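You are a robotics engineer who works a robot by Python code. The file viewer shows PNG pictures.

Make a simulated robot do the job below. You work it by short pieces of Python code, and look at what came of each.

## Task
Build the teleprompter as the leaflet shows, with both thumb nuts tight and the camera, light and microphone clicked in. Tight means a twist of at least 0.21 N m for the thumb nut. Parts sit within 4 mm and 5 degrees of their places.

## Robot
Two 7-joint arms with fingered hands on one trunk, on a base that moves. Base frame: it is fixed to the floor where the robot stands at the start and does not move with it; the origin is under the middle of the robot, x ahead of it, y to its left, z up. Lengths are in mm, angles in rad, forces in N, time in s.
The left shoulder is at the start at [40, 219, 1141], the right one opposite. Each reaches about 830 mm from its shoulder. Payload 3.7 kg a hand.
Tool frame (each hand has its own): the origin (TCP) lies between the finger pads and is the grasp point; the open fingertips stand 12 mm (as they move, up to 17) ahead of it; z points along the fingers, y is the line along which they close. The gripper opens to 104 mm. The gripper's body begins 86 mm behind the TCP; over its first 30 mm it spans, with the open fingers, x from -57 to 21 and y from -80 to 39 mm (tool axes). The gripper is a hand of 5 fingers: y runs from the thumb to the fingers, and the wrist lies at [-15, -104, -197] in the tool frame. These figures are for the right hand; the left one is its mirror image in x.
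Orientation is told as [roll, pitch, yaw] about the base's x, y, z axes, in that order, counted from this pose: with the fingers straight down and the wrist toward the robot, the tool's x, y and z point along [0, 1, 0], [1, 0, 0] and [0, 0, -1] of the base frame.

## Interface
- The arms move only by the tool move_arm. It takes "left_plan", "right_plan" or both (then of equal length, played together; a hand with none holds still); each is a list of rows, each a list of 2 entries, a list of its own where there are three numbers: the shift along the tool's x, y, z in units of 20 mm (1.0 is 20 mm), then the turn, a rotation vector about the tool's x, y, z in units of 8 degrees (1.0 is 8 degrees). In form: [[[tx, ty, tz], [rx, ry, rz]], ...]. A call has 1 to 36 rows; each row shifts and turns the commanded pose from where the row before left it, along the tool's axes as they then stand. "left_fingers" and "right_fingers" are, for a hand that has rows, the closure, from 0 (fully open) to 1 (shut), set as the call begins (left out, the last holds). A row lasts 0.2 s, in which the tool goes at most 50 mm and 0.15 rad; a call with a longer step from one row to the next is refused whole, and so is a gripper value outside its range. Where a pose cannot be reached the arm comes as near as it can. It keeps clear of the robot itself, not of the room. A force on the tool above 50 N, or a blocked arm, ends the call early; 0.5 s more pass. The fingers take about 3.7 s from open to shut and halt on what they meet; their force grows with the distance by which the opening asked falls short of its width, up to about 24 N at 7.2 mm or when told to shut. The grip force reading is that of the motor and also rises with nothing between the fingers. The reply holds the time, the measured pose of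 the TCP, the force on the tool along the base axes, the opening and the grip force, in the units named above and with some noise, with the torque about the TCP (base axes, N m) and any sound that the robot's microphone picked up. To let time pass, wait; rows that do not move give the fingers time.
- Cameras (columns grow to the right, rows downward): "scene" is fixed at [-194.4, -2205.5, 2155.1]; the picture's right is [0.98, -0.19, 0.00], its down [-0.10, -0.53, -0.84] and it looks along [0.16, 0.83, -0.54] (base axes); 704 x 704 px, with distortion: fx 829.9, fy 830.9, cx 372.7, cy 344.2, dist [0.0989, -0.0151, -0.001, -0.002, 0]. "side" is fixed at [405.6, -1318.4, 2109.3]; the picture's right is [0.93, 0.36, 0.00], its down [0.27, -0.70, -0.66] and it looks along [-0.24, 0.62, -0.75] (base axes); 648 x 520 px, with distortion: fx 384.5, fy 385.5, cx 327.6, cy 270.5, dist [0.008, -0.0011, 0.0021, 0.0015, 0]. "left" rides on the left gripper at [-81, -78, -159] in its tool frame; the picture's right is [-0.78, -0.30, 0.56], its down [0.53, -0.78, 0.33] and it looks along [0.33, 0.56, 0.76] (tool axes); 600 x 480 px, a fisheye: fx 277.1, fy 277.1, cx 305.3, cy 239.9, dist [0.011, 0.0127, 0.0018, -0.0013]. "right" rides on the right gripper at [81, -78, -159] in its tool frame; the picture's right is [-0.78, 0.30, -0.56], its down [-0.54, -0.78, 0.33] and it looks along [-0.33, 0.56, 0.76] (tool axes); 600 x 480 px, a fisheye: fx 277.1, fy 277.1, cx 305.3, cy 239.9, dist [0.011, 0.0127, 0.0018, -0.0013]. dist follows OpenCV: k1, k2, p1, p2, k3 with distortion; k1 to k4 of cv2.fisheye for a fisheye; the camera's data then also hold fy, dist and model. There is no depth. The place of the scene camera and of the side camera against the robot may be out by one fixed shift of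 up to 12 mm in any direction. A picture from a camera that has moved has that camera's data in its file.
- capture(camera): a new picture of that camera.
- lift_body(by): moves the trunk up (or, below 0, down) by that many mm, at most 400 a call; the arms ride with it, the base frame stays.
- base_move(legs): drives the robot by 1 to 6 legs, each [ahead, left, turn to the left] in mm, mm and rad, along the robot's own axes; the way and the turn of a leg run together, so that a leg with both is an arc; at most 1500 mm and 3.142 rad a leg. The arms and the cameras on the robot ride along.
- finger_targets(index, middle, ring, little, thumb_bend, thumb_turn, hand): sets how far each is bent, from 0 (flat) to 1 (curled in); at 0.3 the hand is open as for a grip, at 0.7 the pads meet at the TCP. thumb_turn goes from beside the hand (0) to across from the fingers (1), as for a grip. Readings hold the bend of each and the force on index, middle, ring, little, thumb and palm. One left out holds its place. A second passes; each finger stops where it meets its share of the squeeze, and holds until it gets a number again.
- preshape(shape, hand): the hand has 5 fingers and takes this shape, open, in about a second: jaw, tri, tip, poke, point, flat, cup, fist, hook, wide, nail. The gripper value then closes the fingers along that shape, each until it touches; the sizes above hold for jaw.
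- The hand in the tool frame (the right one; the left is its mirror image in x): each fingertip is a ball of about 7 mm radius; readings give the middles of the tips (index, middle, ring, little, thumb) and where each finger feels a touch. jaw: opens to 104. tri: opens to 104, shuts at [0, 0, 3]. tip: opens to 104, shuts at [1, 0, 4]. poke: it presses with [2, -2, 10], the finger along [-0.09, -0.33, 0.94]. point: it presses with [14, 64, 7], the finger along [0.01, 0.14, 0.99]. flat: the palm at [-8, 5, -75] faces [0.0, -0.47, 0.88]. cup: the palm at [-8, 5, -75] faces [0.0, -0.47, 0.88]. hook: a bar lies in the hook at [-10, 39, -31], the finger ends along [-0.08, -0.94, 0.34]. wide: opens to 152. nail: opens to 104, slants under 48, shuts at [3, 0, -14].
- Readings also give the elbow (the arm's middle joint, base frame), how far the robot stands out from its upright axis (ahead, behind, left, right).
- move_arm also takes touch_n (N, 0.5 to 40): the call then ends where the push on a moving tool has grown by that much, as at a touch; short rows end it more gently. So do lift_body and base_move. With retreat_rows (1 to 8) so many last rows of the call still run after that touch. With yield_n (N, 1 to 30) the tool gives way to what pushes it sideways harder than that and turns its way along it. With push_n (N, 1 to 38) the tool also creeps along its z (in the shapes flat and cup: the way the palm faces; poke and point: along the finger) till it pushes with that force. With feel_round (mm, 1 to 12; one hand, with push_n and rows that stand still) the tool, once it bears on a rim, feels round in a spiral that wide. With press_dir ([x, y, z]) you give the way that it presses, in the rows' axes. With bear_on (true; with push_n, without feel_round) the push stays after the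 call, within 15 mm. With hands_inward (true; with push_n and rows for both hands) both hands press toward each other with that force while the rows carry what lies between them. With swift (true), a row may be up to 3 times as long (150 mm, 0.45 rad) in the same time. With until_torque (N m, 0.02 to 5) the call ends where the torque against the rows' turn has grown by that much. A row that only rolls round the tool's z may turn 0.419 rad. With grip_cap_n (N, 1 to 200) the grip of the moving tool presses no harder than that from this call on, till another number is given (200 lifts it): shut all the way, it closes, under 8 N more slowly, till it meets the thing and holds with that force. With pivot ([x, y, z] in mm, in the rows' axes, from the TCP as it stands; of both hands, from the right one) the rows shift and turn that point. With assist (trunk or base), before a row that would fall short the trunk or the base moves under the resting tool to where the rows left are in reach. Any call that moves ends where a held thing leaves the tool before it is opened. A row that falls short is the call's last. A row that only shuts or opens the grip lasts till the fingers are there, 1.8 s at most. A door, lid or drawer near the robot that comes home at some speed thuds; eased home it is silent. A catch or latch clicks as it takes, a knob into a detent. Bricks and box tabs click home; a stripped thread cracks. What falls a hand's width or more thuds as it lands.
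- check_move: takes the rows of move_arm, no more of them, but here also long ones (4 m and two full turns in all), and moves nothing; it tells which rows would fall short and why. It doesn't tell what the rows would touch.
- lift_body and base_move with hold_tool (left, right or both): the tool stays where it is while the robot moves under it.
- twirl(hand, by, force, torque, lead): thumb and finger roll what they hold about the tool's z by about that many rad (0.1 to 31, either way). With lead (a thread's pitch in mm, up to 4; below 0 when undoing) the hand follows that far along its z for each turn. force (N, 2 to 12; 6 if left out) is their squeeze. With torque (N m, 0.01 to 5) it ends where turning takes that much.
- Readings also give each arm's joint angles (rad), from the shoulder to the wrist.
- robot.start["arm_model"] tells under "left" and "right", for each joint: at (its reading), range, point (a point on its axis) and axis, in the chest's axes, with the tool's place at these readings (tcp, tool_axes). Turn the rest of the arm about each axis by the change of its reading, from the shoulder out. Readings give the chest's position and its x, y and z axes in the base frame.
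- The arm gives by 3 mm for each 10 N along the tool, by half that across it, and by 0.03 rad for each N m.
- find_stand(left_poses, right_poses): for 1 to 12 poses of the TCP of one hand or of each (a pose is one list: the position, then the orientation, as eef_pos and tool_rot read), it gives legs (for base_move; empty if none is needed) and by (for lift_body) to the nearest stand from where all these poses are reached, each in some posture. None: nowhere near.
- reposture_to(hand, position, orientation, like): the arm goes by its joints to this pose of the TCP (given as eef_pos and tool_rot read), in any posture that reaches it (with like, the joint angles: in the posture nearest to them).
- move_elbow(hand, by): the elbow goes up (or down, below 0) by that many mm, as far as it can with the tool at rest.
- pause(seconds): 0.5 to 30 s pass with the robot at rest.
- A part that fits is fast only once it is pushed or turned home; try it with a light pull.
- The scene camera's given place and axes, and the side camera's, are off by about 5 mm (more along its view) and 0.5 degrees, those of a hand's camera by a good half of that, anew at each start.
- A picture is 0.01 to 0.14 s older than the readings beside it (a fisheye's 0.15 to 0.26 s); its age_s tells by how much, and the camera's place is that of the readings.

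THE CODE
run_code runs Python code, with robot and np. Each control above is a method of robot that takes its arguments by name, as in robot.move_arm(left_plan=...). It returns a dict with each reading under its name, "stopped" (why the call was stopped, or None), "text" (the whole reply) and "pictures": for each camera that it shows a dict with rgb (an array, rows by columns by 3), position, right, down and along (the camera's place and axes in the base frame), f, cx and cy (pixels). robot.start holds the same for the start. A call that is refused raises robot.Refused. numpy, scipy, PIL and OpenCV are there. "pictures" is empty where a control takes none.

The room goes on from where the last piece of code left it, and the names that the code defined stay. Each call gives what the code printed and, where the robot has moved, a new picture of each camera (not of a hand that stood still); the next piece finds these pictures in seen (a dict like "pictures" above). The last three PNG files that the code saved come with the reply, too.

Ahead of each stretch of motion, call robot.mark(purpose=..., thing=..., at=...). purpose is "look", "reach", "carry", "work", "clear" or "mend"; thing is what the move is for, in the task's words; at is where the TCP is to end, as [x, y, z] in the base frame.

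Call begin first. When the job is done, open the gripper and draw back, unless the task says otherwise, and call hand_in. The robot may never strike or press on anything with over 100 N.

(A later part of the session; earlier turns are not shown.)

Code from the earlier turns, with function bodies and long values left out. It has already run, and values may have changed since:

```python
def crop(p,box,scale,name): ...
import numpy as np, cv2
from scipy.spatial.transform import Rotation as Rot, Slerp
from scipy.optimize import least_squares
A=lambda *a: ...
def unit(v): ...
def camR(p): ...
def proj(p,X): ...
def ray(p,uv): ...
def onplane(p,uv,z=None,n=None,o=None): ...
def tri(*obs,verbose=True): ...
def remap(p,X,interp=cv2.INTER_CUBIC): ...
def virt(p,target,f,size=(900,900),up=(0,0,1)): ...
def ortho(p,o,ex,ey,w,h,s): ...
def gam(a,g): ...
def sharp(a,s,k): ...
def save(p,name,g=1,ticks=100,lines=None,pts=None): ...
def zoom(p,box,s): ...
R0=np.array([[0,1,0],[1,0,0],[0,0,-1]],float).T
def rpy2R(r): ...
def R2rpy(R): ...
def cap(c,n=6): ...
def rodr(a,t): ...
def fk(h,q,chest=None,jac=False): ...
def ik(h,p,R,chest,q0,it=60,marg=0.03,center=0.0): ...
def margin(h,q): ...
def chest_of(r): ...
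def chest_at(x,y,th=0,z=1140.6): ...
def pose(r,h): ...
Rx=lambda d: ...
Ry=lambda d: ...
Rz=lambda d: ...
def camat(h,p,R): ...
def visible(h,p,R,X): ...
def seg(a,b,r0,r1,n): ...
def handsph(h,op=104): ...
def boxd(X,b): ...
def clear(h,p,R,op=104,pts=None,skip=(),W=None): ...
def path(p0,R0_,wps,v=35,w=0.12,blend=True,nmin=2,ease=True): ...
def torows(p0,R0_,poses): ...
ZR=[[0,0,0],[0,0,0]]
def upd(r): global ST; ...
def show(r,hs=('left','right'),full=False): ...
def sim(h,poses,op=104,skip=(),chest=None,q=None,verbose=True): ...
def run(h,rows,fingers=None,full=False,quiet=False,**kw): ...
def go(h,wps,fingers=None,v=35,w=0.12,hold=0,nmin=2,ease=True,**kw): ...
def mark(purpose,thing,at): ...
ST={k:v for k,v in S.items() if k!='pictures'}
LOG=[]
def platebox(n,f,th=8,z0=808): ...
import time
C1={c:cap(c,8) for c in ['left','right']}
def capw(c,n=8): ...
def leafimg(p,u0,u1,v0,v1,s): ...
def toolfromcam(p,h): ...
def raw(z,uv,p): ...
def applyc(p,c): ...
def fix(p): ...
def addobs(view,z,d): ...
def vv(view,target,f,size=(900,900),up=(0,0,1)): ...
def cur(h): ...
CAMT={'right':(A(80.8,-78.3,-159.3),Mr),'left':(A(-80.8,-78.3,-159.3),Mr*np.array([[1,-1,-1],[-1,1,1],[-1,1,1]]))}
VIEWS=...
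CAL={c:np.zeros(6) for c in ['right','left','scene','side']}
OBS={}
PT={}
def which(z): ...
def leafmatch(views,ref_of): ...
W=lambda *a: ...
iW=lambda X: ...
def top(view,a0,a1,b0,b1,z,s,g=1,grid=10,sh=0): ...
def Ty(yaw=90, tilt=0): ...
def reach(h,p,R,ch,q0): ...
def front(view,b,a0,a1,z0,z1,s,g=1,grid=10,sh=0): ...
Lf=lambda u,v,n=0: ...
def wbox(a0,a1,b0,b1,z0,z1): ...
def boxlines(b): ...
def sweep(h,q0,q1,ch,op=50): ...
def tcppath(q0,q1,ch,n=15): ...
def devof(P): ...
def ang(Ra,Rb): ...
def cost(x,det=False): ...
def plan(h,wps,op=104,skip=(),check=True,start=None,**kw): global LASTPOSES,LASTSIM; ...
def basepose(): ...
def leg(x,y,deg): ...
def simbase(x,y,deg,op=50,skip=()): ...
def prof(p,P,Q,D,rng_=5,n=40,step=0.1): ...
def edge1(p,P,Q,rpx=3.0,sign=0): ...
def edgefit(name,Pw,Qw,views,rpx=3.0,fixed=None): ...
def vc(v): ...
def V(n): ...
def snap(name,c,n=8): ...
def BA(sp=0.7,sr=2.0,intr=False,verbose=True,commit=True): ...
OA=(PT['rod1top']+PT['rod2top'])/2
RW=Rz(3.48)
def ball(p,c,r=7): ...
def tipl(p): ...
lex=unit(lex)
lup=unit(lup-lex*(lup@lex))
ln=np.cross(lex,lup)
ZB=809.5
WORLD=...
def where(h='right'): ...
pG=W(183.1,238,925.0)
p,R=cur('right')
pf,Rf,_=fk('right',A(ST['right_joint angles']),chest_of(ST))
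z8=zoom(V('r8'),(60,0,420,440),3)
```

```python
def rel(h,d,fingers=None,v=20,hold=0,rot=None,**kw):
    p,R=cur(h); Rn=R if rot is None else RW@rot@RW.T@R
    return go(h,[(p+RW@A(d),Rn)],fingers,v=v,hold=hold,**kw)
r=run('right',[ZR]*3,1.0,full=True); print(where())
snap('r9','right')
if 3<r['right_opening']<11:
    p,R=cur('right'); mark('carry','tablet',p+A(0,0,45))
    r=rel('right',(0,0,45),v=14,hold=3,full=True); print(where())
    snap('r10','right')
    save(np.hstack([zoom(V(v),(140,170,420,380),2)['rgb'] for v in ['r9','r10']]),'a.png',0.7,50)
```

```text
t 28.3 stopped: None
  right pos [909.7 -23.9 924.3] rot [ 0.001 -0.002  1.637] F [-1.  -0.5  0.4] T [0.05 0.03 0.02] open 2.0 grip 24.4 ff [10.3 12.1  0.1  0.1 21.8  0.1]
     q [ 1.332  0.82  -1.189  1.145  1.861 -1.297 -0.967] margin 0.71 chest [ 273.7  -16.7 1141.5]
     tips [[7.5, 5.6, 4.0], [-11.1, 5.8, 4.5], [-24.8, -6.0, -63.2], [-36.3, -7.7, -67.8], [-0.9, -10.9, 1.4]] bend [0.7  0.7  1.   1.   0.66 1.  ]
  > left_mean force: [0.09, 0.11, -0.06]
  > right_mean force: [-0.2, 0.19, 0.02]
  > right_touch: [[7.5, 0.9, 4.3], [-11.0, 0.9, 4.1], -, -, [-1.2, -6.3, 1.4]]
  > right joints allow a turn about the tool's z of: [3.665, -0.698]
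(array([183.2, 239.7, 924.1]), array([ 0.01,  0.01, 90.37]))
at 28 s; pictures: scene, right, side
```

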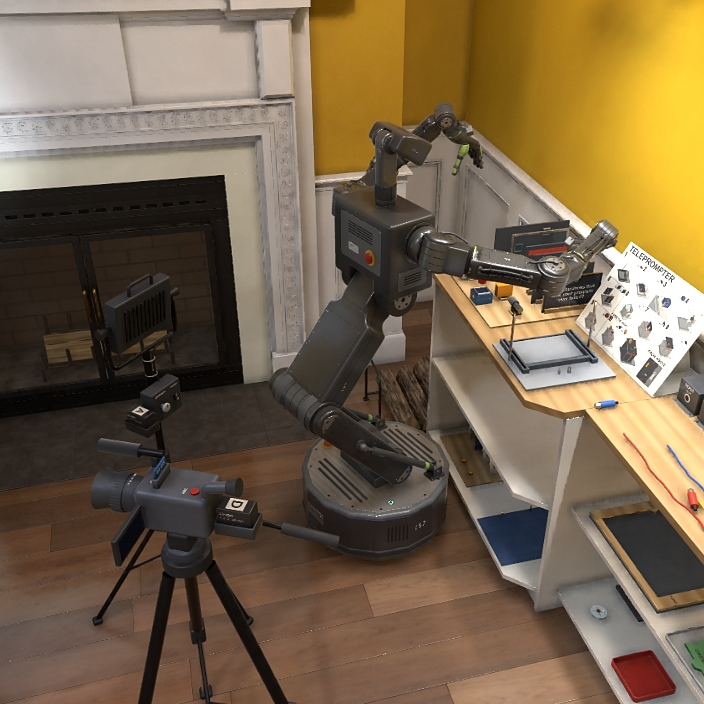

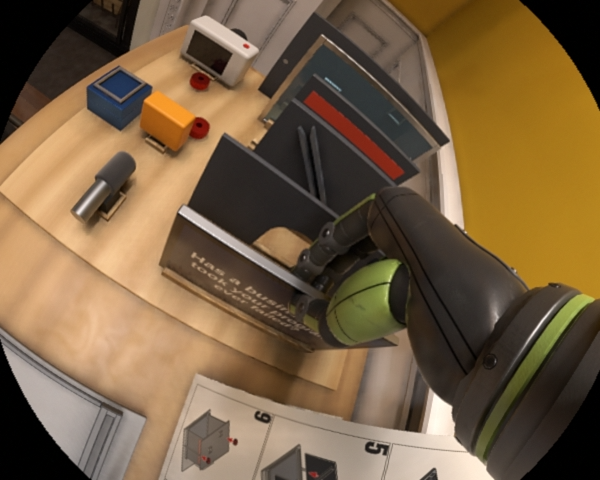

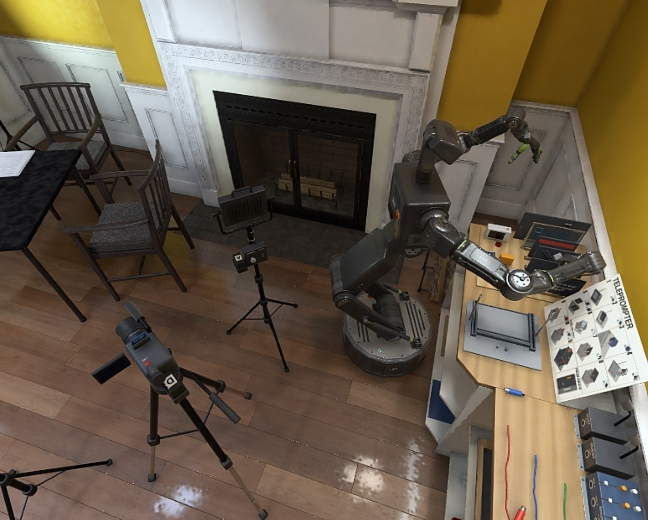

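```python
lib7=r'''
import re,json
def aim(h,n=10):
    """the pose that rows start from, worked out from check_move's forecast of the fingertips (the pose readings are noisy)"""
    g=np.random.default_rng(1); D=[]
    for i in range(3*n):
        t=g.uniform(-2,2,3); w=g.uniform(-0.12,0.12,3)*(i>0)
        tx=robot.check_move(**{h+'_plan':[[list(map(float,t/20)),list(map(float,w/np.radians(8)))]]})['text']
        m=re.search(r'fingertips at the last pose[^:]*: (\[\[.*?\]\])',tx)
        if m and tx.startswith('every row'): D.append((t,Rot.from_rotvec(w).as_matrix(),A(json.loads(m.group(1)))))
        if len(D)>=n: break
    p1,R1=toolfromcam(robot.capture(camera=h)['pictures'][h],h); p2,R2=pose(ST,h); T0=A(ST[h+'_fingertips'])
    def f(x):
        R=R1@Rot.from_rotvec(x[3:6]*1e-3).as_matrix(); p=p1+x[:3]; T=T0+x[6:].reshape(5,3)
        return np.concatenate([((T@Q.T+t)@R.T+p-Y).ravel()/0.3 for t,Q,Y in D]+[x[6:]/0.5,x[:3]/1.0,(p-p2)/1.0,x[3:6]/1.5,Rot.from_matrix(R.T@R2).as_rotvec()/1.5e-3])
    x=least_squares(f,np.zeros(21)).x
    return p1+x[:3],R1@Rot.from_rotvec(x[3:6]*1e-3).as_matrix()
_CUR={}
def cur(h):
    key=(h,len(LOG))
    if key not in _CUR: _CUR[key]=aim(h)
    return _CUR[key][0].copy(),_CUR[key][1].copy()
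'''
open('lib7.py','w').write(lib7); exec(lib7)
t0=time.time(); print(where(),time.time()-t0)
p,R=cur('right'); mark('carry','tablet',p+A(0,0,45))
r=rel('right',(0,0,45),v=14,hold=3,full=True); print(where())
snap('r10','right')
save(np.hstack([zoom(V(v),(140,170,420,380),2)['rgb'] for v in ['r9','r10']]),'a.png',0.7,50)
```

```text
(array([184.6, 238.6, 925.4]), array([ 0.02, -0.05, 90.33])) 1.0566291809082031
t 30.2 stopped: None
  right pos [909.3 -26.  970.1] rot [ 0.001 -0.002  1.635] F [ 0.1  0.1 -3. ] T [-0.01 -0.06 -0.01] open 0.8 grip 23.5 ff [ 9.4 13.9  0.   0.  23.   0. ]
     q [ 1.431  0.831 -1.208  1.155  1.885 -1.36  -0.916] margin 0.65 chest [ 274.3  -16.9 1141.1]
     tips [[8.1, 6.1, 4.6], [-7.2, 4.4, 4.1], [-24.8, -4.7, -66.0], [-37.1, -5.8, -69.8], [0.5, -11.2, 1.9]] bend [0.7  0.7  1.   1.   0.66 1.  ]
  > left_mean force: [-0.07, -0.19, 0.21]
  > right_mean force: [0.33, -0.07, -2.91]
  > right_touch: [[8.3, 1.6, 3.4], [-6.3, 1.0, 4.1], -, -, [0.9, -7.3, 3.0]]
  > right joints allow a turn about the tool's z of: [3.491, -0.698]
(array([184.2, 238.6, 970.5]), array([ 0.05, -0.07, 90.19]))
at 30 s; pictures: scene, right, side, a.png
```

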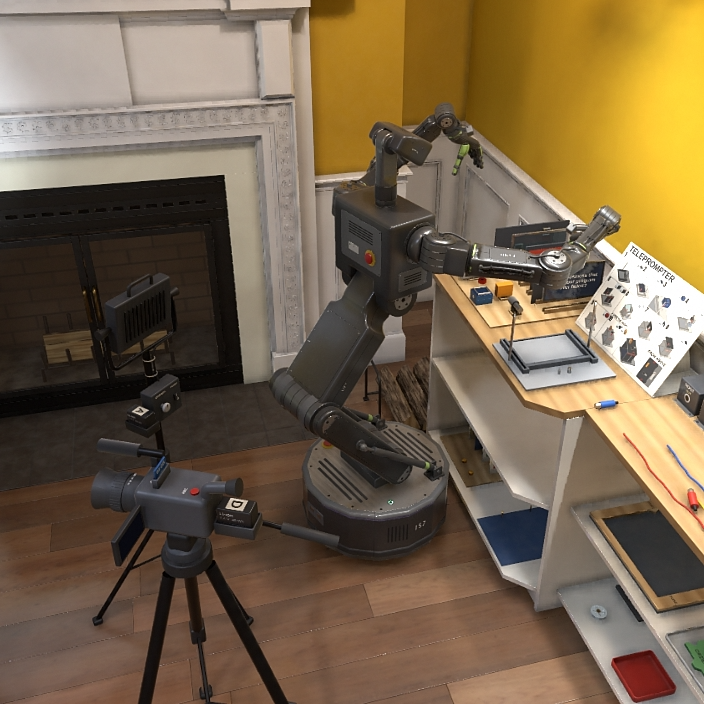

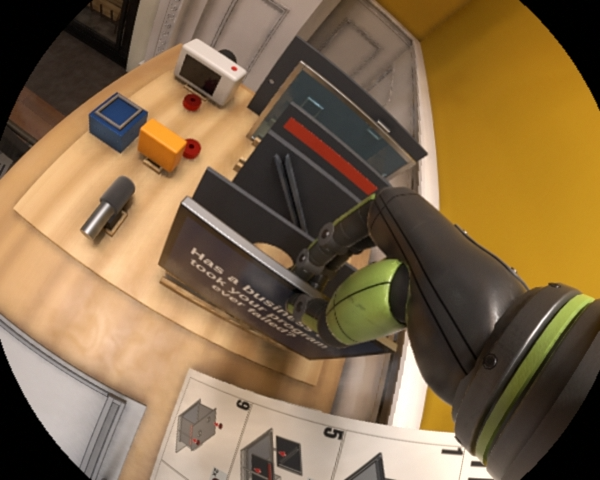

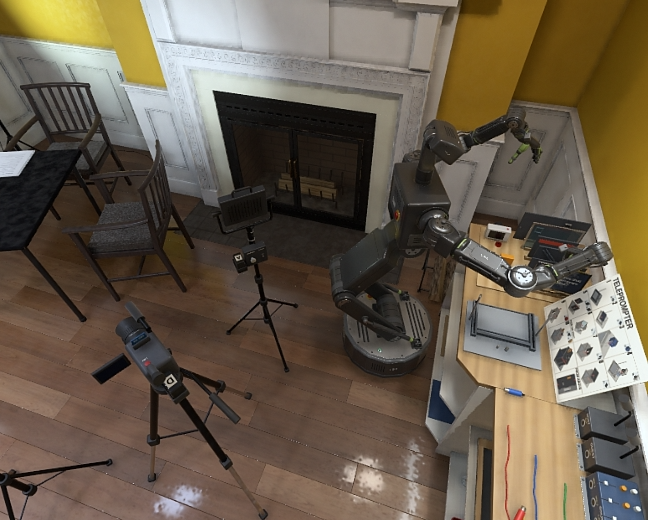

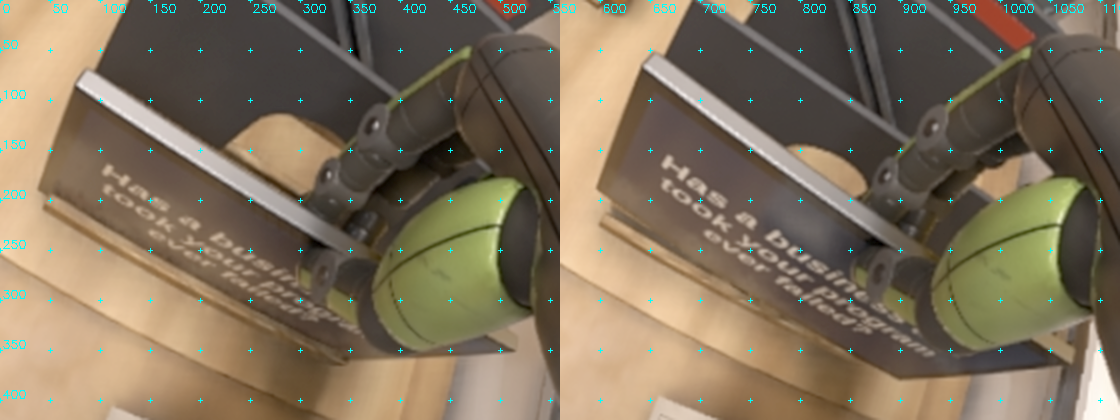

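```python
lib8=r'''
from scipy.ndimage import map_coordinates, gaussian_filter1d
def toolcam(v):
    """the picture with its camera given in the tool frame"""
    p=dict(VIEWS[v]); h=p['cam']; p.pop('nom',None); p['position']=CAMT[h][0]; p['right'],p['down'],p['along']=CAMT[h][1]
    return applyc(p,CAL[h])
def tf(T,X): return A(X)@T[1].T+T[0]
def mul(Ta,Tb): return Ta[0]+Ta[1]@Tb[0],Ta[1]@Tb[1]
def inv(T): return -T[1].T@T[0],T[1].T
def pert(T,x): return T[0]+T[1]@x[:3],T[1]@Rot.from_rotvec(np.radians(x[3:6])).as_matrix()
def rvd(R): return np.degrees(Rot.from_matrix(R).as_rotvec())
def fitpts(p,T,X,uv,prior=(5,5,5,10,10,10),s=1.0):
    f=lambda x: np.r_[(proj(p,tf(pert(T,x),X))-A(uv)).ravel()/s,x/A(prior)]
    r=least_squares(f,np.zeros(6)); print('dx',r.x.round(2),'res',(r.fun[:-6]*s).round(1)); return pert(T,r.x)
def findedges(p,T,segs,rpx,gmin=2.0):
    img=255*(np.clip(p['rgb'],0,255).astype(np.float32)/255)**1.0; M=[]
    for si,sg in enumerate(segs):
        P,Q=A(sg[0]),A(sg[1]); kind=sg[2] if len(sg)>2 else 'e'
        L=np.linalg.norm(np.diff(proj(p,tf(T,np.linspace(P,Q,8))),axis=0),axis=1).sum(); n=max(1,int(L/7))
        for j in range(n):
            ts=(j+np.linspace(0,1,7))/n; X=P+ts[:,None]*(Q-P); uv=proj(p,tf(T,X)); d=unit(uv[-1]-uv[0]); nn=A(-d[1],d[0])
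            if uv.min()<rpx+3 or uv[:,0].max()>img.shape[1]-rpx-3 or uv[:,1].max()>img.shape[0]-rpx-3: continue
            if p['model']=='fisheye' and np.linalg.norm(uv[3]-A(305,240))>312: continue
            s=np.arange(-rpx-2.5,rpx+2.55,0.1); G=uv[:,None,:]+s[None,:,None]*nn
            I=np.stack([map_coordinates(img[...,c],[G[...,1],G[...,0]],order=1) for c in range(3)],-1).mean(0)
            if kind=='d': g=gaussian_filter1d(I.mean(1),9,order=2,mode='nearest',truncate=6)*100*2
            else: g=np.linalg.norm(gaussian_filter1d(I,6,axis=0,order=1,mode='nearest'),axis=1)*10
            ok=np.abs(s)<=rpx; loc=np.r_[False,(g[1:-1]>g[:-2])&(g[1:-1]>=g[2:]),False]&ok
            if not loc.any(): continue
            i=np.where(loc,g*np.exp(-0.3*(s/rpx)**2),-1).argmax()
            if g[i]>gmin: M.append((X[3],uv[3]+s[i]*nn,nn,si))
    return [np.array(x) for x in zip(*M)]
def fitedges(p,T,segs,prior=(3,3,3,3,3,3),rs=(4,2.5,1.5),Tp=None,extra=None,verbose=True):
    Tp=T if Tp is None else Tp; D=mul(inv(Tp),T); x=np.r_[D[0],rvd(D[1])]
    for rpx in rs:
        X,U,N,si=findedges(p,pert(Tp,x),segs,rpx)
        f=lambda x: np.r_[((proj(p,tf(pert(Tp,x),X))-U)*N).sum(1)/0.5,x/A(prior),extra(pert(Tp,x)) if extra else []]
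        r=least_squares(f,x,loss='soft_l1',f_scale=1.5); x=r.x
    if verbose:
        e=r.fun[:len(X)]*0.5; sd=np.sqrt(np.diag(np.linalg.pinv(r.jac.T@r.jac)))
        print('edgefit dx',x.round(2),'sd',sd.round(2),'n',len(X),'rms',np.sqrt((e**2).mean()).round(2),'per seg',[round(float(e[si==k].mean()),1) for k in np.unique(si)])
    return pert(Tp,x)
def mbox(a0,a1,b0,b1,z0,z1): return boxlines((A((a0+a1)/2,(b0+b1)/2,(z0+z1)/2),np.eye(3),A(a1-a0,b1-b0,z1-z0)/2))
def tl(T,L): return [tf(T,[x for x in l if not isinstance(x,str)]) for l in L]
def TW(): return OA,RW
def toolW(h='right'): return mul(inv(TW()),cur(h))
def wp(T,*a): T=mul(TW(),T); return (T[0],T[1])+a
def Tq(yaw=90,tilt=0): return Rx(-tilt)@Rz(yaw)@R0
'''
open('lib8.py','w').write(lib8); exec(lib8)
Tg=(A(184.0,239,925.2),Tq(90)); Ttab=mul(inv(Tg),(A(183.1,238,930.3),np.eye(3)))
hw=97.85; H=123
pc=toolcam('r10'); z=zoom(pc,(140,170,420,380),2)
T1=fitpts(z,Ttab,[(-hw,-3.5,0),(-hw,-3.5,-H),(hw,-3.5,-H),(hw,-3.5,0),(-hw,3.5,0)],[(642-560,69),(597-560,187),(899-560,379),(1065-560,364),(653-560,52)],prior=(2,1,2,10,10,10))
tabsegs=[((-hw,-3.5,-5),(-hw,-3.5,-H+5)),((-hw+3,-3.5,-H),(hw-3,-3.5,-H)),((hw,-3.5,-H+5),(hw,-3.5,-3)),((-hw+2,-3.5,0),(-15,-3.5,0)),((-hw+2,3.5,0),(-25,3.5,0)),((-hw,-2,0),(-hw,2,0))]
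T1=fitedges(pc,T1,tabsegs,prior=(2,1,2,10,10,10),Tp=Ttab)
TABL=mbox(-hw,hw,-3.5,3.5,-H,0)
save(zoom(pc,(140,170,420,380),4),'a.png',0.7,0,lines=tl(T1,TABL))
Tw=mul(toolW(),T1); print(Tw[0],rvd(Tw[1]))
T9=fitedges(toolcam('r9'),Ttab,[tabsegs[i] for i in (0,2,3,4,5)],prior=(2,1,2,1,.3,1))
```

```text
dx [-1.37 -1.22 -1.48 -2.21 -0.84 -4.61] res [-1.  -1.3  0.7  0.5 -1.1 -0.4  0.7 -0.2  1.   1.1]
edgefit dx [-0.94 -1.74  1.01 -2.87 -0.33 -4.19] sd [0.3  0.27 0.58 0.1  0.22 0.14] n 75 rms 0.44 per seg [-0.1, -0.1, -0.0, 0.1, -0.2, -0.6]
[182.376 235.865 976.632] [-2.802 -0.282 -4.004]
edgefit dx [ 0.6  -1.84  1.25  0.28  0.   -0.29] sd [0.27 0.36 0.89 0.27 0.18 0.17] n 53 rms 0.24 per seg [-0.1, -0.1, 0.1, -0.1, -0.7]
at 30 s; pictures: a.png
```

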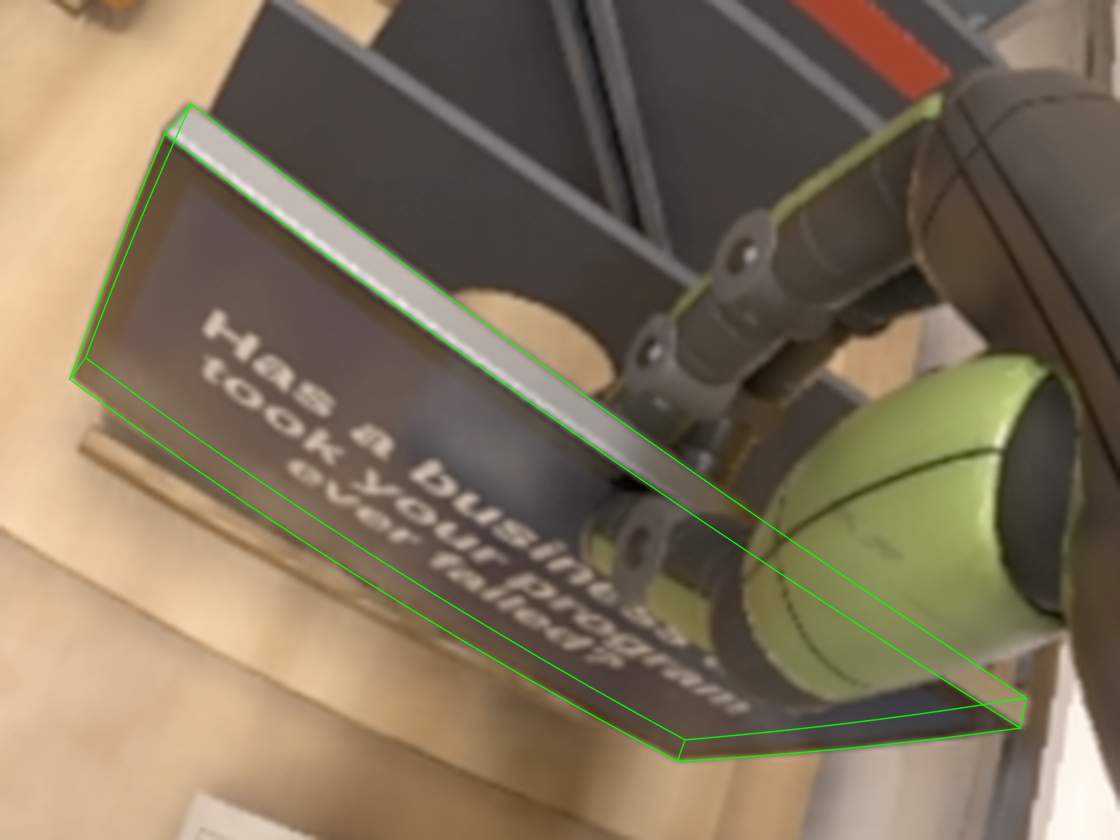

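```python
def objclear(Tin,L,poses,skip=()):
    X=np.concatenate([np.linspace(l[i],l[i+1],25) for l in L for i in range(len(l)-1)]); X=tf(Tin,X); out={}
    for i,T in enumerate(poses):
        Y=tf(T,X)
        for k,b in WORLD.items():
            if k in skip: continue
            d=boxd(Y,b).min()
            if d<out.get(k,(40,))[0]: out[k]=(round(float(d),1),i)
    print('object clear',out); return min([v[0] for v in out.values()]+[99])
def tabpose(hb,hz,th,a=0): R=Rx(-th); return (A(a,hb,hz)-R@A(0,3.5,-H),R)
WORLD.pop('tab')
hand=lambda To,Tin,*a: wp(mul(To,inv(Tin)),*a)
wps=[hand(tabpose(205,872,3,130),T1),hand(tabpose(150,868,4,10),T1),hand(tabpose(20,850,7),T1),hand(tabpose(-19,832,10),T1,18)]
rows=plan('right',wps,op=8,v=30); m=objclear(T1,TABL,LASTPOSES)
if m>5 and LASTSIM[-1] and LASTSIM[0][0]>15:
    mark('carry','tablet',wps[-1][0]); r=run('right',rows+[ZR]*2); print(where())
    snap('r11','right')
```

```text
right rows 15 clear (54.7, 'back', 10, 0) ikerr 0.0 margin 0.57 q [ 1.16  1.71 -1.16  1.85  2.11 -1.35 -1.17]
check: every row is in reach
object clear {'leaf': (24.9, 3), 'mic': (29.9, 2), 'railN': (8.1, 14), 'railF': (8.1, 14), 'base': (22.5, 14), 'rod1': (26.1, 12), 'rod2': (26.1, 12), 'table': (28.5, 14), 'cross': (29.5, 14)}
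t 33.9 stopped: None
  right pos [ 741.9 -275.1  949.5] rot [0.02  0.126 1.702] F [-0.1  0.  -3.2] T [0.02 0.04 0.03] open 1.4 grip 24.1 ff [ 8.  13.   0.1  0.1 20.5  0. ]
     q [ 1.22   1.707 -1.199  1.854  2.1   -1.372 -1.152] margin 0.64 chest [ 273.2  -18.9 1139.3]
  > left_mean force: [0.03, -0.06, -0.09]
  > right_mean force: [0.18, 0.02, -3.13]
  > right_touch: [[8.5, 0.2, 3.7], [-8.5, 1.8, 4.0], -, -, [0.4, -7.1, 1.9]]
  > right joints allow a turn about the tool's z of: [2.443, -1.047]
(array([  1.5,   0.9, 947.3]), array([ 1.14,  7.27, 94.05]))
at 34 s; pictures: scene, right, side
```

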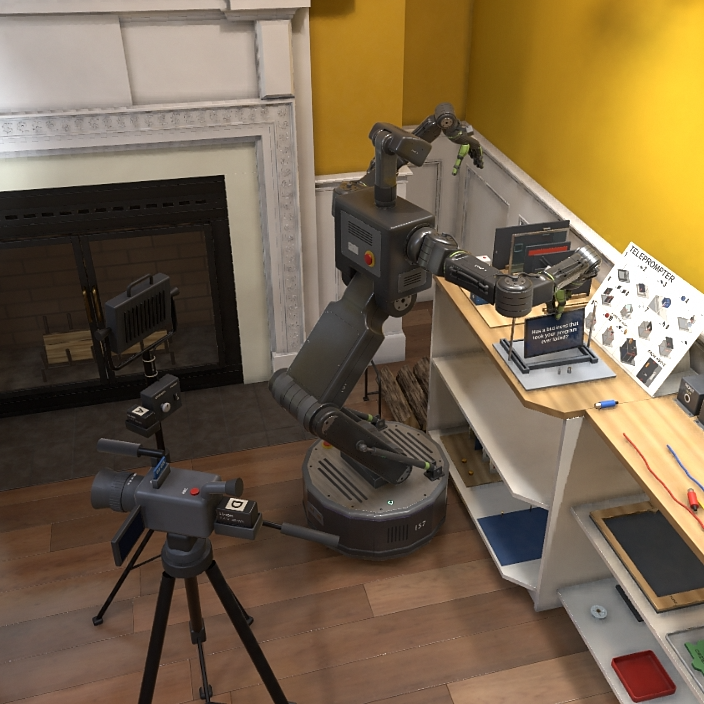

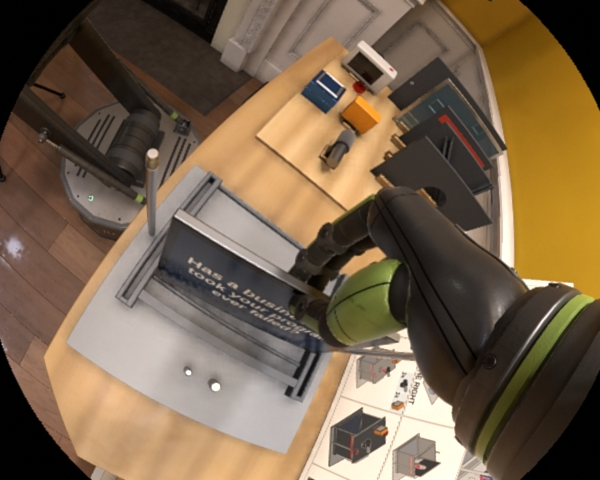

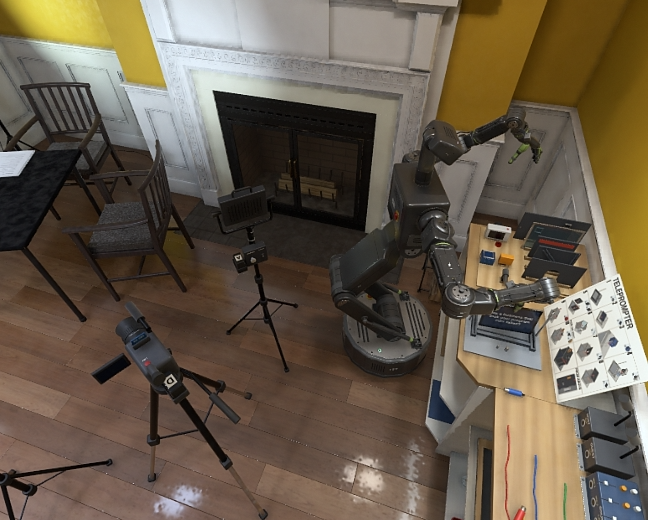

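```python
BASEL=mbox(-139.3,139.3,-148.6,100,ZB,ZB)[:1]
def rect(a0,a1,b0,b1,z): return [[(a0,b0,z),(a1,b0,z),(a1,b1,z),(a0,b1,z),(a0,b0,z)]]
for s_ in(-1,1): BASEL+=rect(s_*99.3,s_*118,-77.3,96.7,823.8)+rect(s_*105.5,s_*113.3,-72.8,92.2,823.8)+[[(s_*127.4,0,ZB),(s_*127.4,0,972.7)]]
BASEL+=rect(-99.3,99.3,92.2,96.5,814.5)+rect(-99.3,99.3,-38.3,-34.2,814.5)+rect(-99.3,99.3,-64.5,-54.5,826)
pc=toolcam('r11'); Tb=inv(toolW())
T2=fitedges(pc,T1,tabsegs,prior=(1,1,1,5,2,3),rs=(9,5,3,1.5))
z11=zoom(pc,(60,135,420,465),3); save(z11,'a.png',0.8,100,lines=tl(T2,TABL))
save(z11,'b.png',0.8,0,lines=tl(Tb,BASEL))
```

```text
edgefit dx [-0.06 -0.06 -0.16  0.28 -1.45  5.13] sd [0.3  0.26 0.56 0.08 0.24 0.13] n 73 rms 0.5 per seg [0.1, -0.0, -0.0, 0.1, -0.2, 0.7]
at 34 s; pictures: a.png, b.png
```

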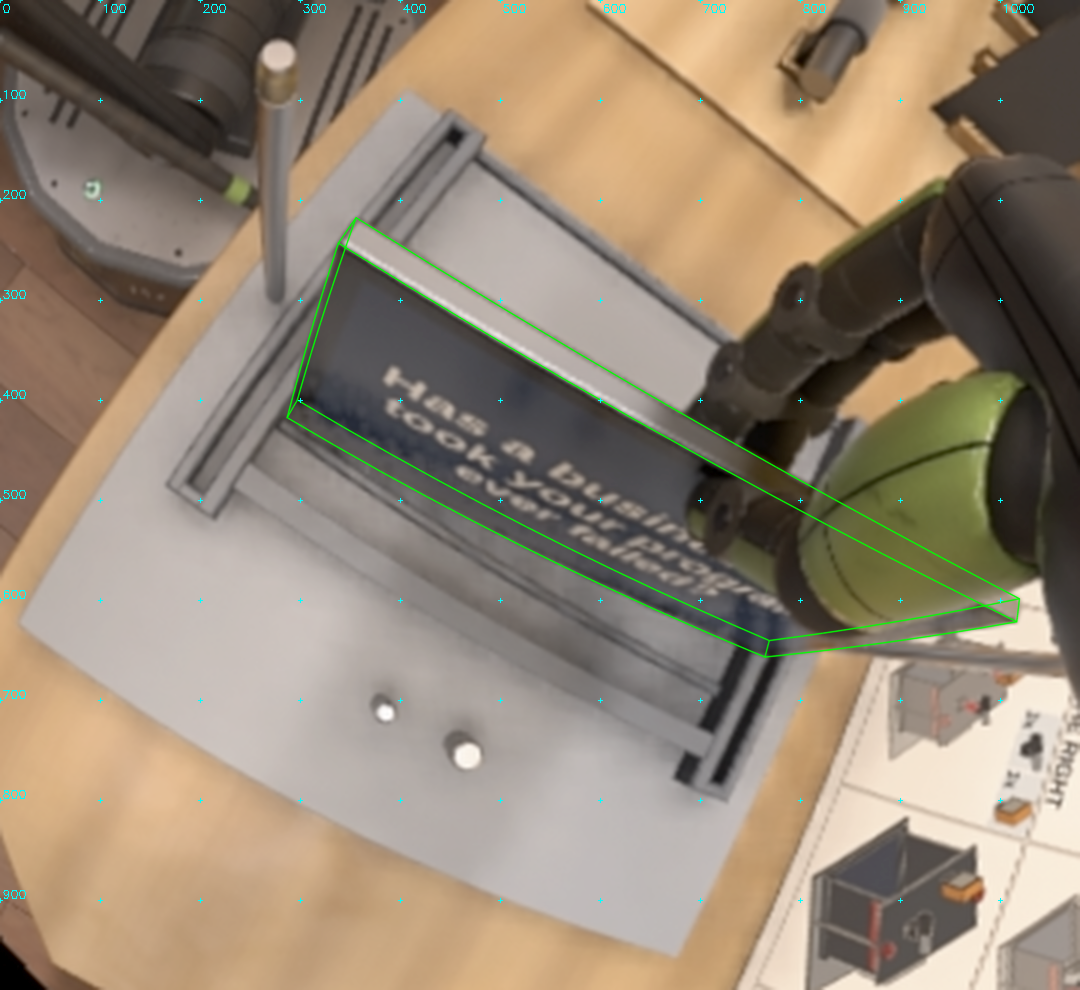

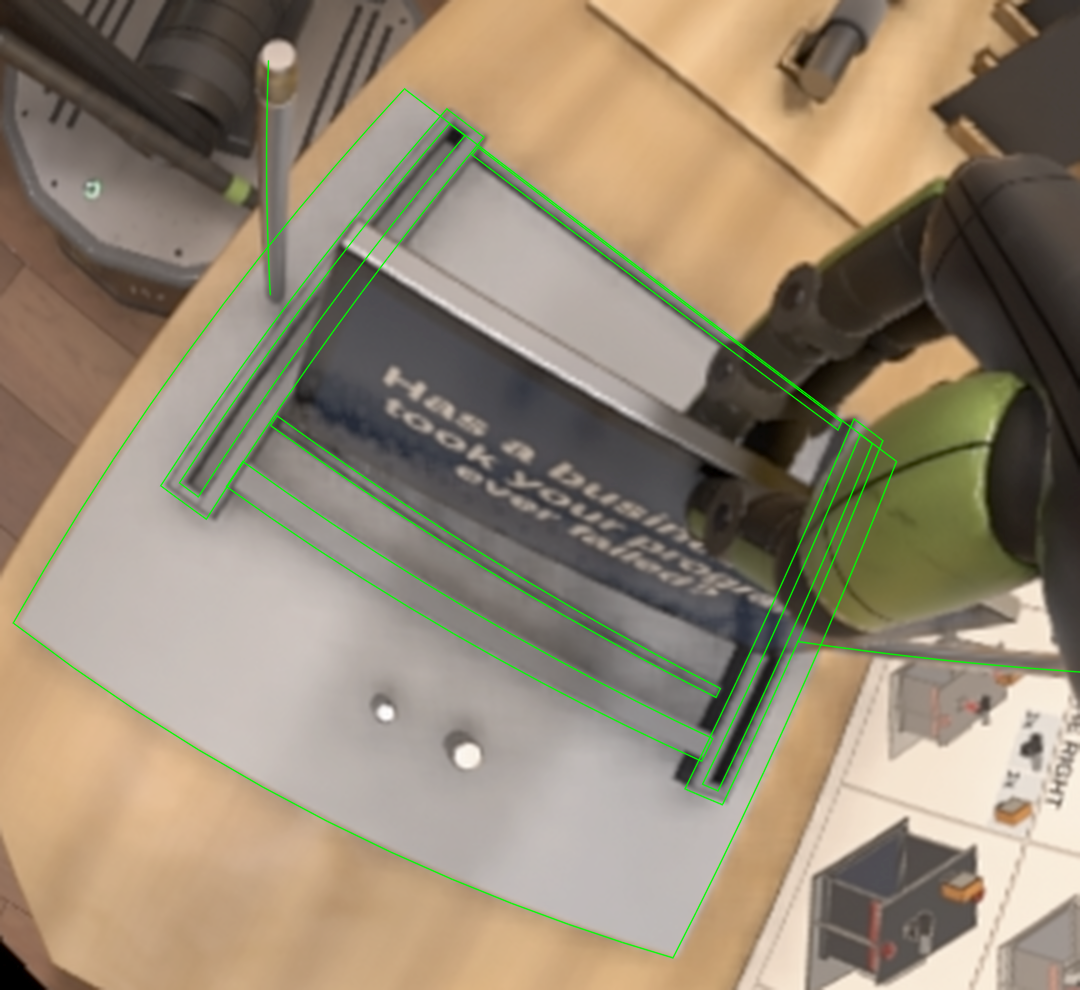

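```python
addobs('r11',z11,{'base_fl':(407,88),'base_bl':(18,622),'base_br':(677,957),'rod1top':(279,55),'pegbig':(467,755),'pegsm':(386,712),'gF_ro':(728,800),'gN_fo':(452,108),'gN_ro':(166,485),'mat':(587,4)})
addobs('r1',zoom(C1['right'],(60,190,280,420),5),{'gN_fo':(78,748),'gN_ro':(601,992)})
addobs('r8',z8,{'camdot':(557,136),'nut1':(423,235),'nut2':(417,376),'lidhole':(675,182),'stripe_n':(760,271),'leaf_bl':(411,1120),'base_fr':(261,1251),'gF_fo':(189,1240)})
BA(sp=1.0,sr=2.0)
for k in OBS:
    if not k.startswith('lf'): print(k,iW(PT[k]).round(1),end='; ')
def toolof(v):
    """tool pose in the work frame, from the refined view"""
    p=V(v); c=toolcam(v); R=camR(p).T@camR(c); return mul(inv(TW()),(p['position']-R@c['position'],R))
Tt=toolof('r11'); print('\n',Tt[0],np.degrees(R2rpy(Tt[1])),where())
pc=toolcam('r11'); T2=fitedges(pc,T2,tabsegs,prior=(1,1,1,5,2,3),Tp=T1,rs=(3,1.5))
To=mul(Tt,T2); print(To[0],rvd(To[1])); print(tf(To,[(-hw,3.5,-H),(hw,3.5,-H),(-hw,3.5,0),(hw,3.5,0)]))
snap('s1','scene',4); snap('d1','side',4)
Lw=tl(mul(TW(),To),TABL)
save(zoom(V('s1'),(490,290,620,400),7),'a.png',0.8,0,lines=Lw)
save(top('r11',-125,125,-120,20,824,5,1,sh=1),'b.png',1,0)
```

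```text
cost 92.7 intr [ 0.  0. -0.  0.  0. -0.] [0.01 0.01 0.01 0.01 0.01 0.01]
right [-3.76  1.04  1.62  2.11 -0.79 -0.92] +- [0.74 0.69 0.79 1.51 1.25 1.39]
left [ 0.04  1.48  4.44 -2.19  3.02  0.45] +- [1.16 1.16 1.25 1.96 2.03 1.82]
r0 40 rms 0.26 [ 1.   0.9  0.5  2.6  1.5 -0.1] []
l0 26 rms 0.19 [ 0.2  0.7 -0.1  0.9 -1.1 -0.9] []
s0 13 rms 0.48  [('rod1top', [-0.1, -1.2])]
d0 49 rms 0.25  []
r1 39 rms 0.24 [ 0.  -0.   0.5  1.4  0.4  0.3] [('gF_fo', [-0.5, -1.1])]
r11 10 rms 0.21 [-1.   0.3  0.7 -1.5 -0.6 -1.3] []
r3 26 rms 0.15 [-0.6  0.4 -1.  -0.5  0.5 -1. ] []
l1 31 rms 0.15 [-0.1  0.1  0.3 -0.6  0.7  0.1] []
r7 8 rms 0.19 [ 0.1  0.4 -0.2  0.4  0.1  1.6] []
r8 8 rms 0.21 [-0.4 -0.4 -0.6 -0.9  1.7  0.3] []
r6 4 rms 0.2 [ 0.4  0.1  0.  -0.1 -0.3 -0.4] []
l2 3 rms 0.2 [-0.1 -0.5  0.3 -0.7  0.8  0.9] []
r4 23 rms 0.1 [ 0.2  0.1  1.7  0.9 -3.9  1.3] []
r5 30 rms 0.09 [ 0.7 -0.3 -0.7 -1.7 -0.4  0.1] []
r2 20 rms 0.08 [-1.  -1.3 -0.4  0.1  0.1 -0.9] []
base_fl [-139.3  100.4  809.1]; base_bl [-138.3 -148.1  809.2]; base_br [ 140.2 -148.3  809.2]; base_fr [139.7 100.6 809.3]; rod1top [-126.9    0.7  972.9]; rod2top [127.7   1.  972.9]; rod1bot [-126.4    0.2  810.7]; pegbig [  15.7 -100.7  824.7]; pegsm [ -16.3 -100.8  824.5]; mat [-106.3  198.6  804.4]; camdot [ -2.4 527.6 878.7]; nut1 [-25.  477.2 822.2]; nut2 [ 27.  400.4 821.8]; leaf_bl [167.5 159.  804. ]; leaf_tl [ 317.8  167.4 1064.4]; leaf_br [ 186.8 -260.2  804.5]; gF_fo [118.1  97.4 824.2]; gF_ro [118.6 -76.  824.3]; lidhole [ 54.2 557.2 880.4]; stripe_n [112.7 429.8 936.7]; stripe_nb [112.2 429.4 918.3]; gN_fo [-117.1   96.7  825.5]; gN_ro [-116.2  -76.7  829.1]; 
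 [  1.729  -0.457 947.769] [ 1.204  7.205 94.017] (array([  1.5,   0.9, 947.3]), array([ 1.14,  7.27, 94.05]))
edgefit dx [-0.03  0.07  0.09  0.35 -1.04  5.48] sd [0.3  0.25 0.55 0.08 0.25 0.12] n 75 rms 0.51 per seg [-0.1, 0.0, -0.0, 0.0, -0.1, -0.6]
[  0.133  -2.441 954.292] [-9.763 -0.305  5.35 ]
[[-95.988 -28.928 832.738]
 [ 98.859 -10.679 832.222]
 [-97.614  -8.131 953.956]
 [ 97.233  10.118 953.44 ]]
at 34 s; pictures: a.png, b.png
```

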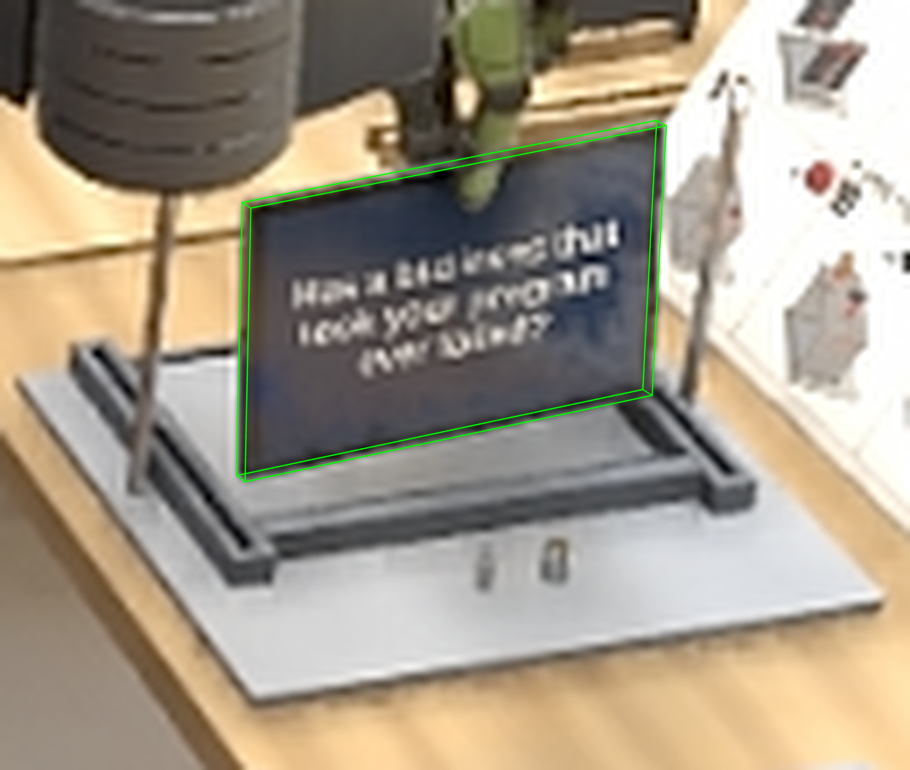

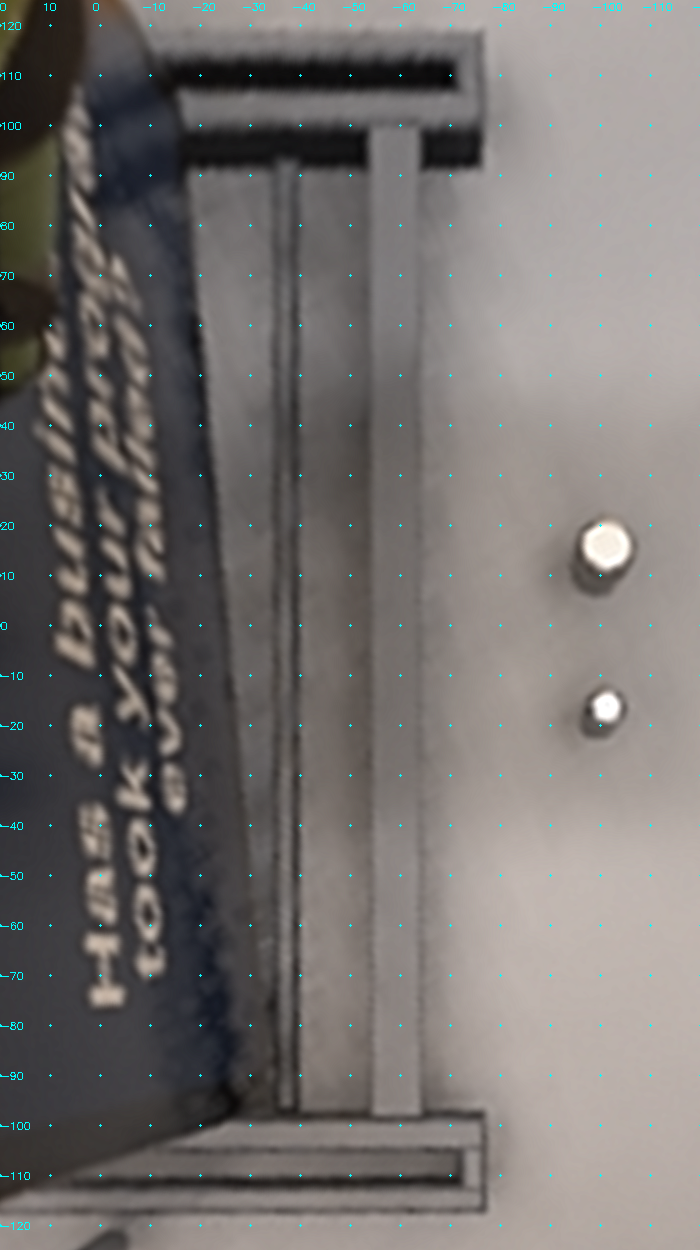

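```python
OA=OA+RW@A(0.7,0.3,0)
def corr(v,h='right'):
    """maps a wanted true tool pose (work frame) to the pose to command, from view v taken at the present pose"""
    D=mul(toolW(h),inv(toolof(v))); p=toolof(v)[0]; return tf(D,p)-p,D[1]
CO=corr('r11'); print(CO[0],rvd(CO[1]))
def hand(To,Tin,*a):
    T=mul(To,inv(Tin)); return wp((T[0]+CO[0],CO[1]@T[1]),*a)
wps=[hand(tabpose(-19,828,11),T2),hand(tabpose(-20,807.5,14),T2,5)]
rows=plan('right',wps,op=8,v=6,w=0.04)
mark('carry','tablet',wps[-1][0]); r=run('right',rows,touch_n=2.5); print(where())
snap('r12','right')
pc=toolcam('r12'); T3=fitedges(pc,T2,tabsegs,prior=(1,1,1,5,2,3),rs=(8,5,3,1.5))
basesegs=[((-139.3,-145,ZB),(-139.3,-10,ZB)),((-139.3,30,ZB),(-139.3,97,ZB)),((-135,-148.6,ZB),(135,-148.6,ZB)),((139.3,-145,ZB),(139.3,-80,ZB)),((-117.8,-75,824),(-117.8,0,824),'d')]
Tb=fitedges(pc,inv(toolW()),basesegs,prior=(2,2,2,1,1,1)) if False else None
def locate(v,segs,rs=(3,2,1.5),pts=None):
    """true tool pose in the work frame from the base's edges"""
    h=VIEWS[v]['cam']; T0=toolW(h); Ti=inv(T0); pc=toolcam(v)
    sg=[(tf(Ti,s[0]),tf(Ti,s[1]))+tuple(s[2:]) for s in segs]
    ex=(lambda T: np.concatenate([(proj(pc,tf(T,tf(Ti,X)))-u)/0.3 for X,u in pts])) if pts else None
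    D=fitedges(pc,(np.zeros(3),np.eye(3)),sg,prior=(1.5,1.5,1.5,0.25,0.25,0.25),rs=rs,extra=ex)
    T=mul(T0,inv(D)); VIEWS[v]['true']=T; return T
Tt=locate('r12',basesegs); print(Tt[0]-toolW()[0])
To=mul(Tt,T3); print(To[0],rvd(To[1])); print(tf(To,[(-hw,3.5,-H),(hw,3.5,-H),(-hw,3.5,0),(hw,3.5,0)]))
save(zoom(pc,(60,135,420,465),3),'a.png',0.8,0,lines=tl(T3,TABL)+tl(inv(Tt),BASEL[:1]))
```

```text
[-0.205  1.373 -0.423] [-0.065 -0.069  0.036]
right rows 9 clear (71.9, 'rod2', 30, 3) ikerr 0.0 margin 0.6 q [ 1.15  1.68 -1.2   1.92  1.97 -1.26 -1.  ]
check: every row is in reach
t 36.1 stopped: stopped in row 9 (right hand): the force on the tool changed by as much as was asked; the commanded pose now lies on the row's line, as far along as the tool got
  right pos [ 744.3 -267.5  925. ] rot [0.011 0.184 1.612] F [ 0.  -0.6 -1.8] T [0.02 0.03 0.03] open 1.4 grip 23.9 ff [ 8.7 12.5  0.1  0.1 20.5  0. ]
     q [ 1.178  1.696 -1.218  1.913  1.997 -1.271 -1.019] margin 0.6 chest [ 273.2  -19.  1139.3]
  > right_touch: [[9.8, 0.9, 4.0], [-8.3, 1.3, 3.8], -, -, [0.5, -7.0, 1.7]]
  > right joints allow a turn about the tool's z of: [2.269, -2.618]
  > stopped in row 9 (right hand): the force on the tool changed by as much as was asked; the commanded pose now lies on the row's line, as far along as the tool got
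(array([  2. ,   8.3, 925.4]), array([ 0.67, 10.68, 88.85]))
edgefit dx [ 0.12 -0.43  1.04  0.16  1.18 -0.93] sd [0.26 0.3  0.58 0.09 0.24 0.12] n 76 rms 0.37 per seg [-0.1, 0.0, -0.0, -0.3, 0.3, -0.2]
edgefit dx [ 1.06  0.32 -1.33 -0.04 -0.28 -0.05] sd [0.5  0.55 0.56 0.2  0.17 0.05] n 80 rms 0.1 per seg [-0.0, 0.0, -0.0, -0.0, 0.1]
[ 1.031 -0.586 -1.26 ]
[  1.329   6.137 931.861] [-13.125   1.014  -0.891]
[[-98.822 -16.659 812.84 ]
 [ 96.823 -20.071 809.755]
 [-96.447  11.252 932.608]
 [ 99.199   7.839 929.523]]
at 36 s; pictures: scene, right, side, a.png
```

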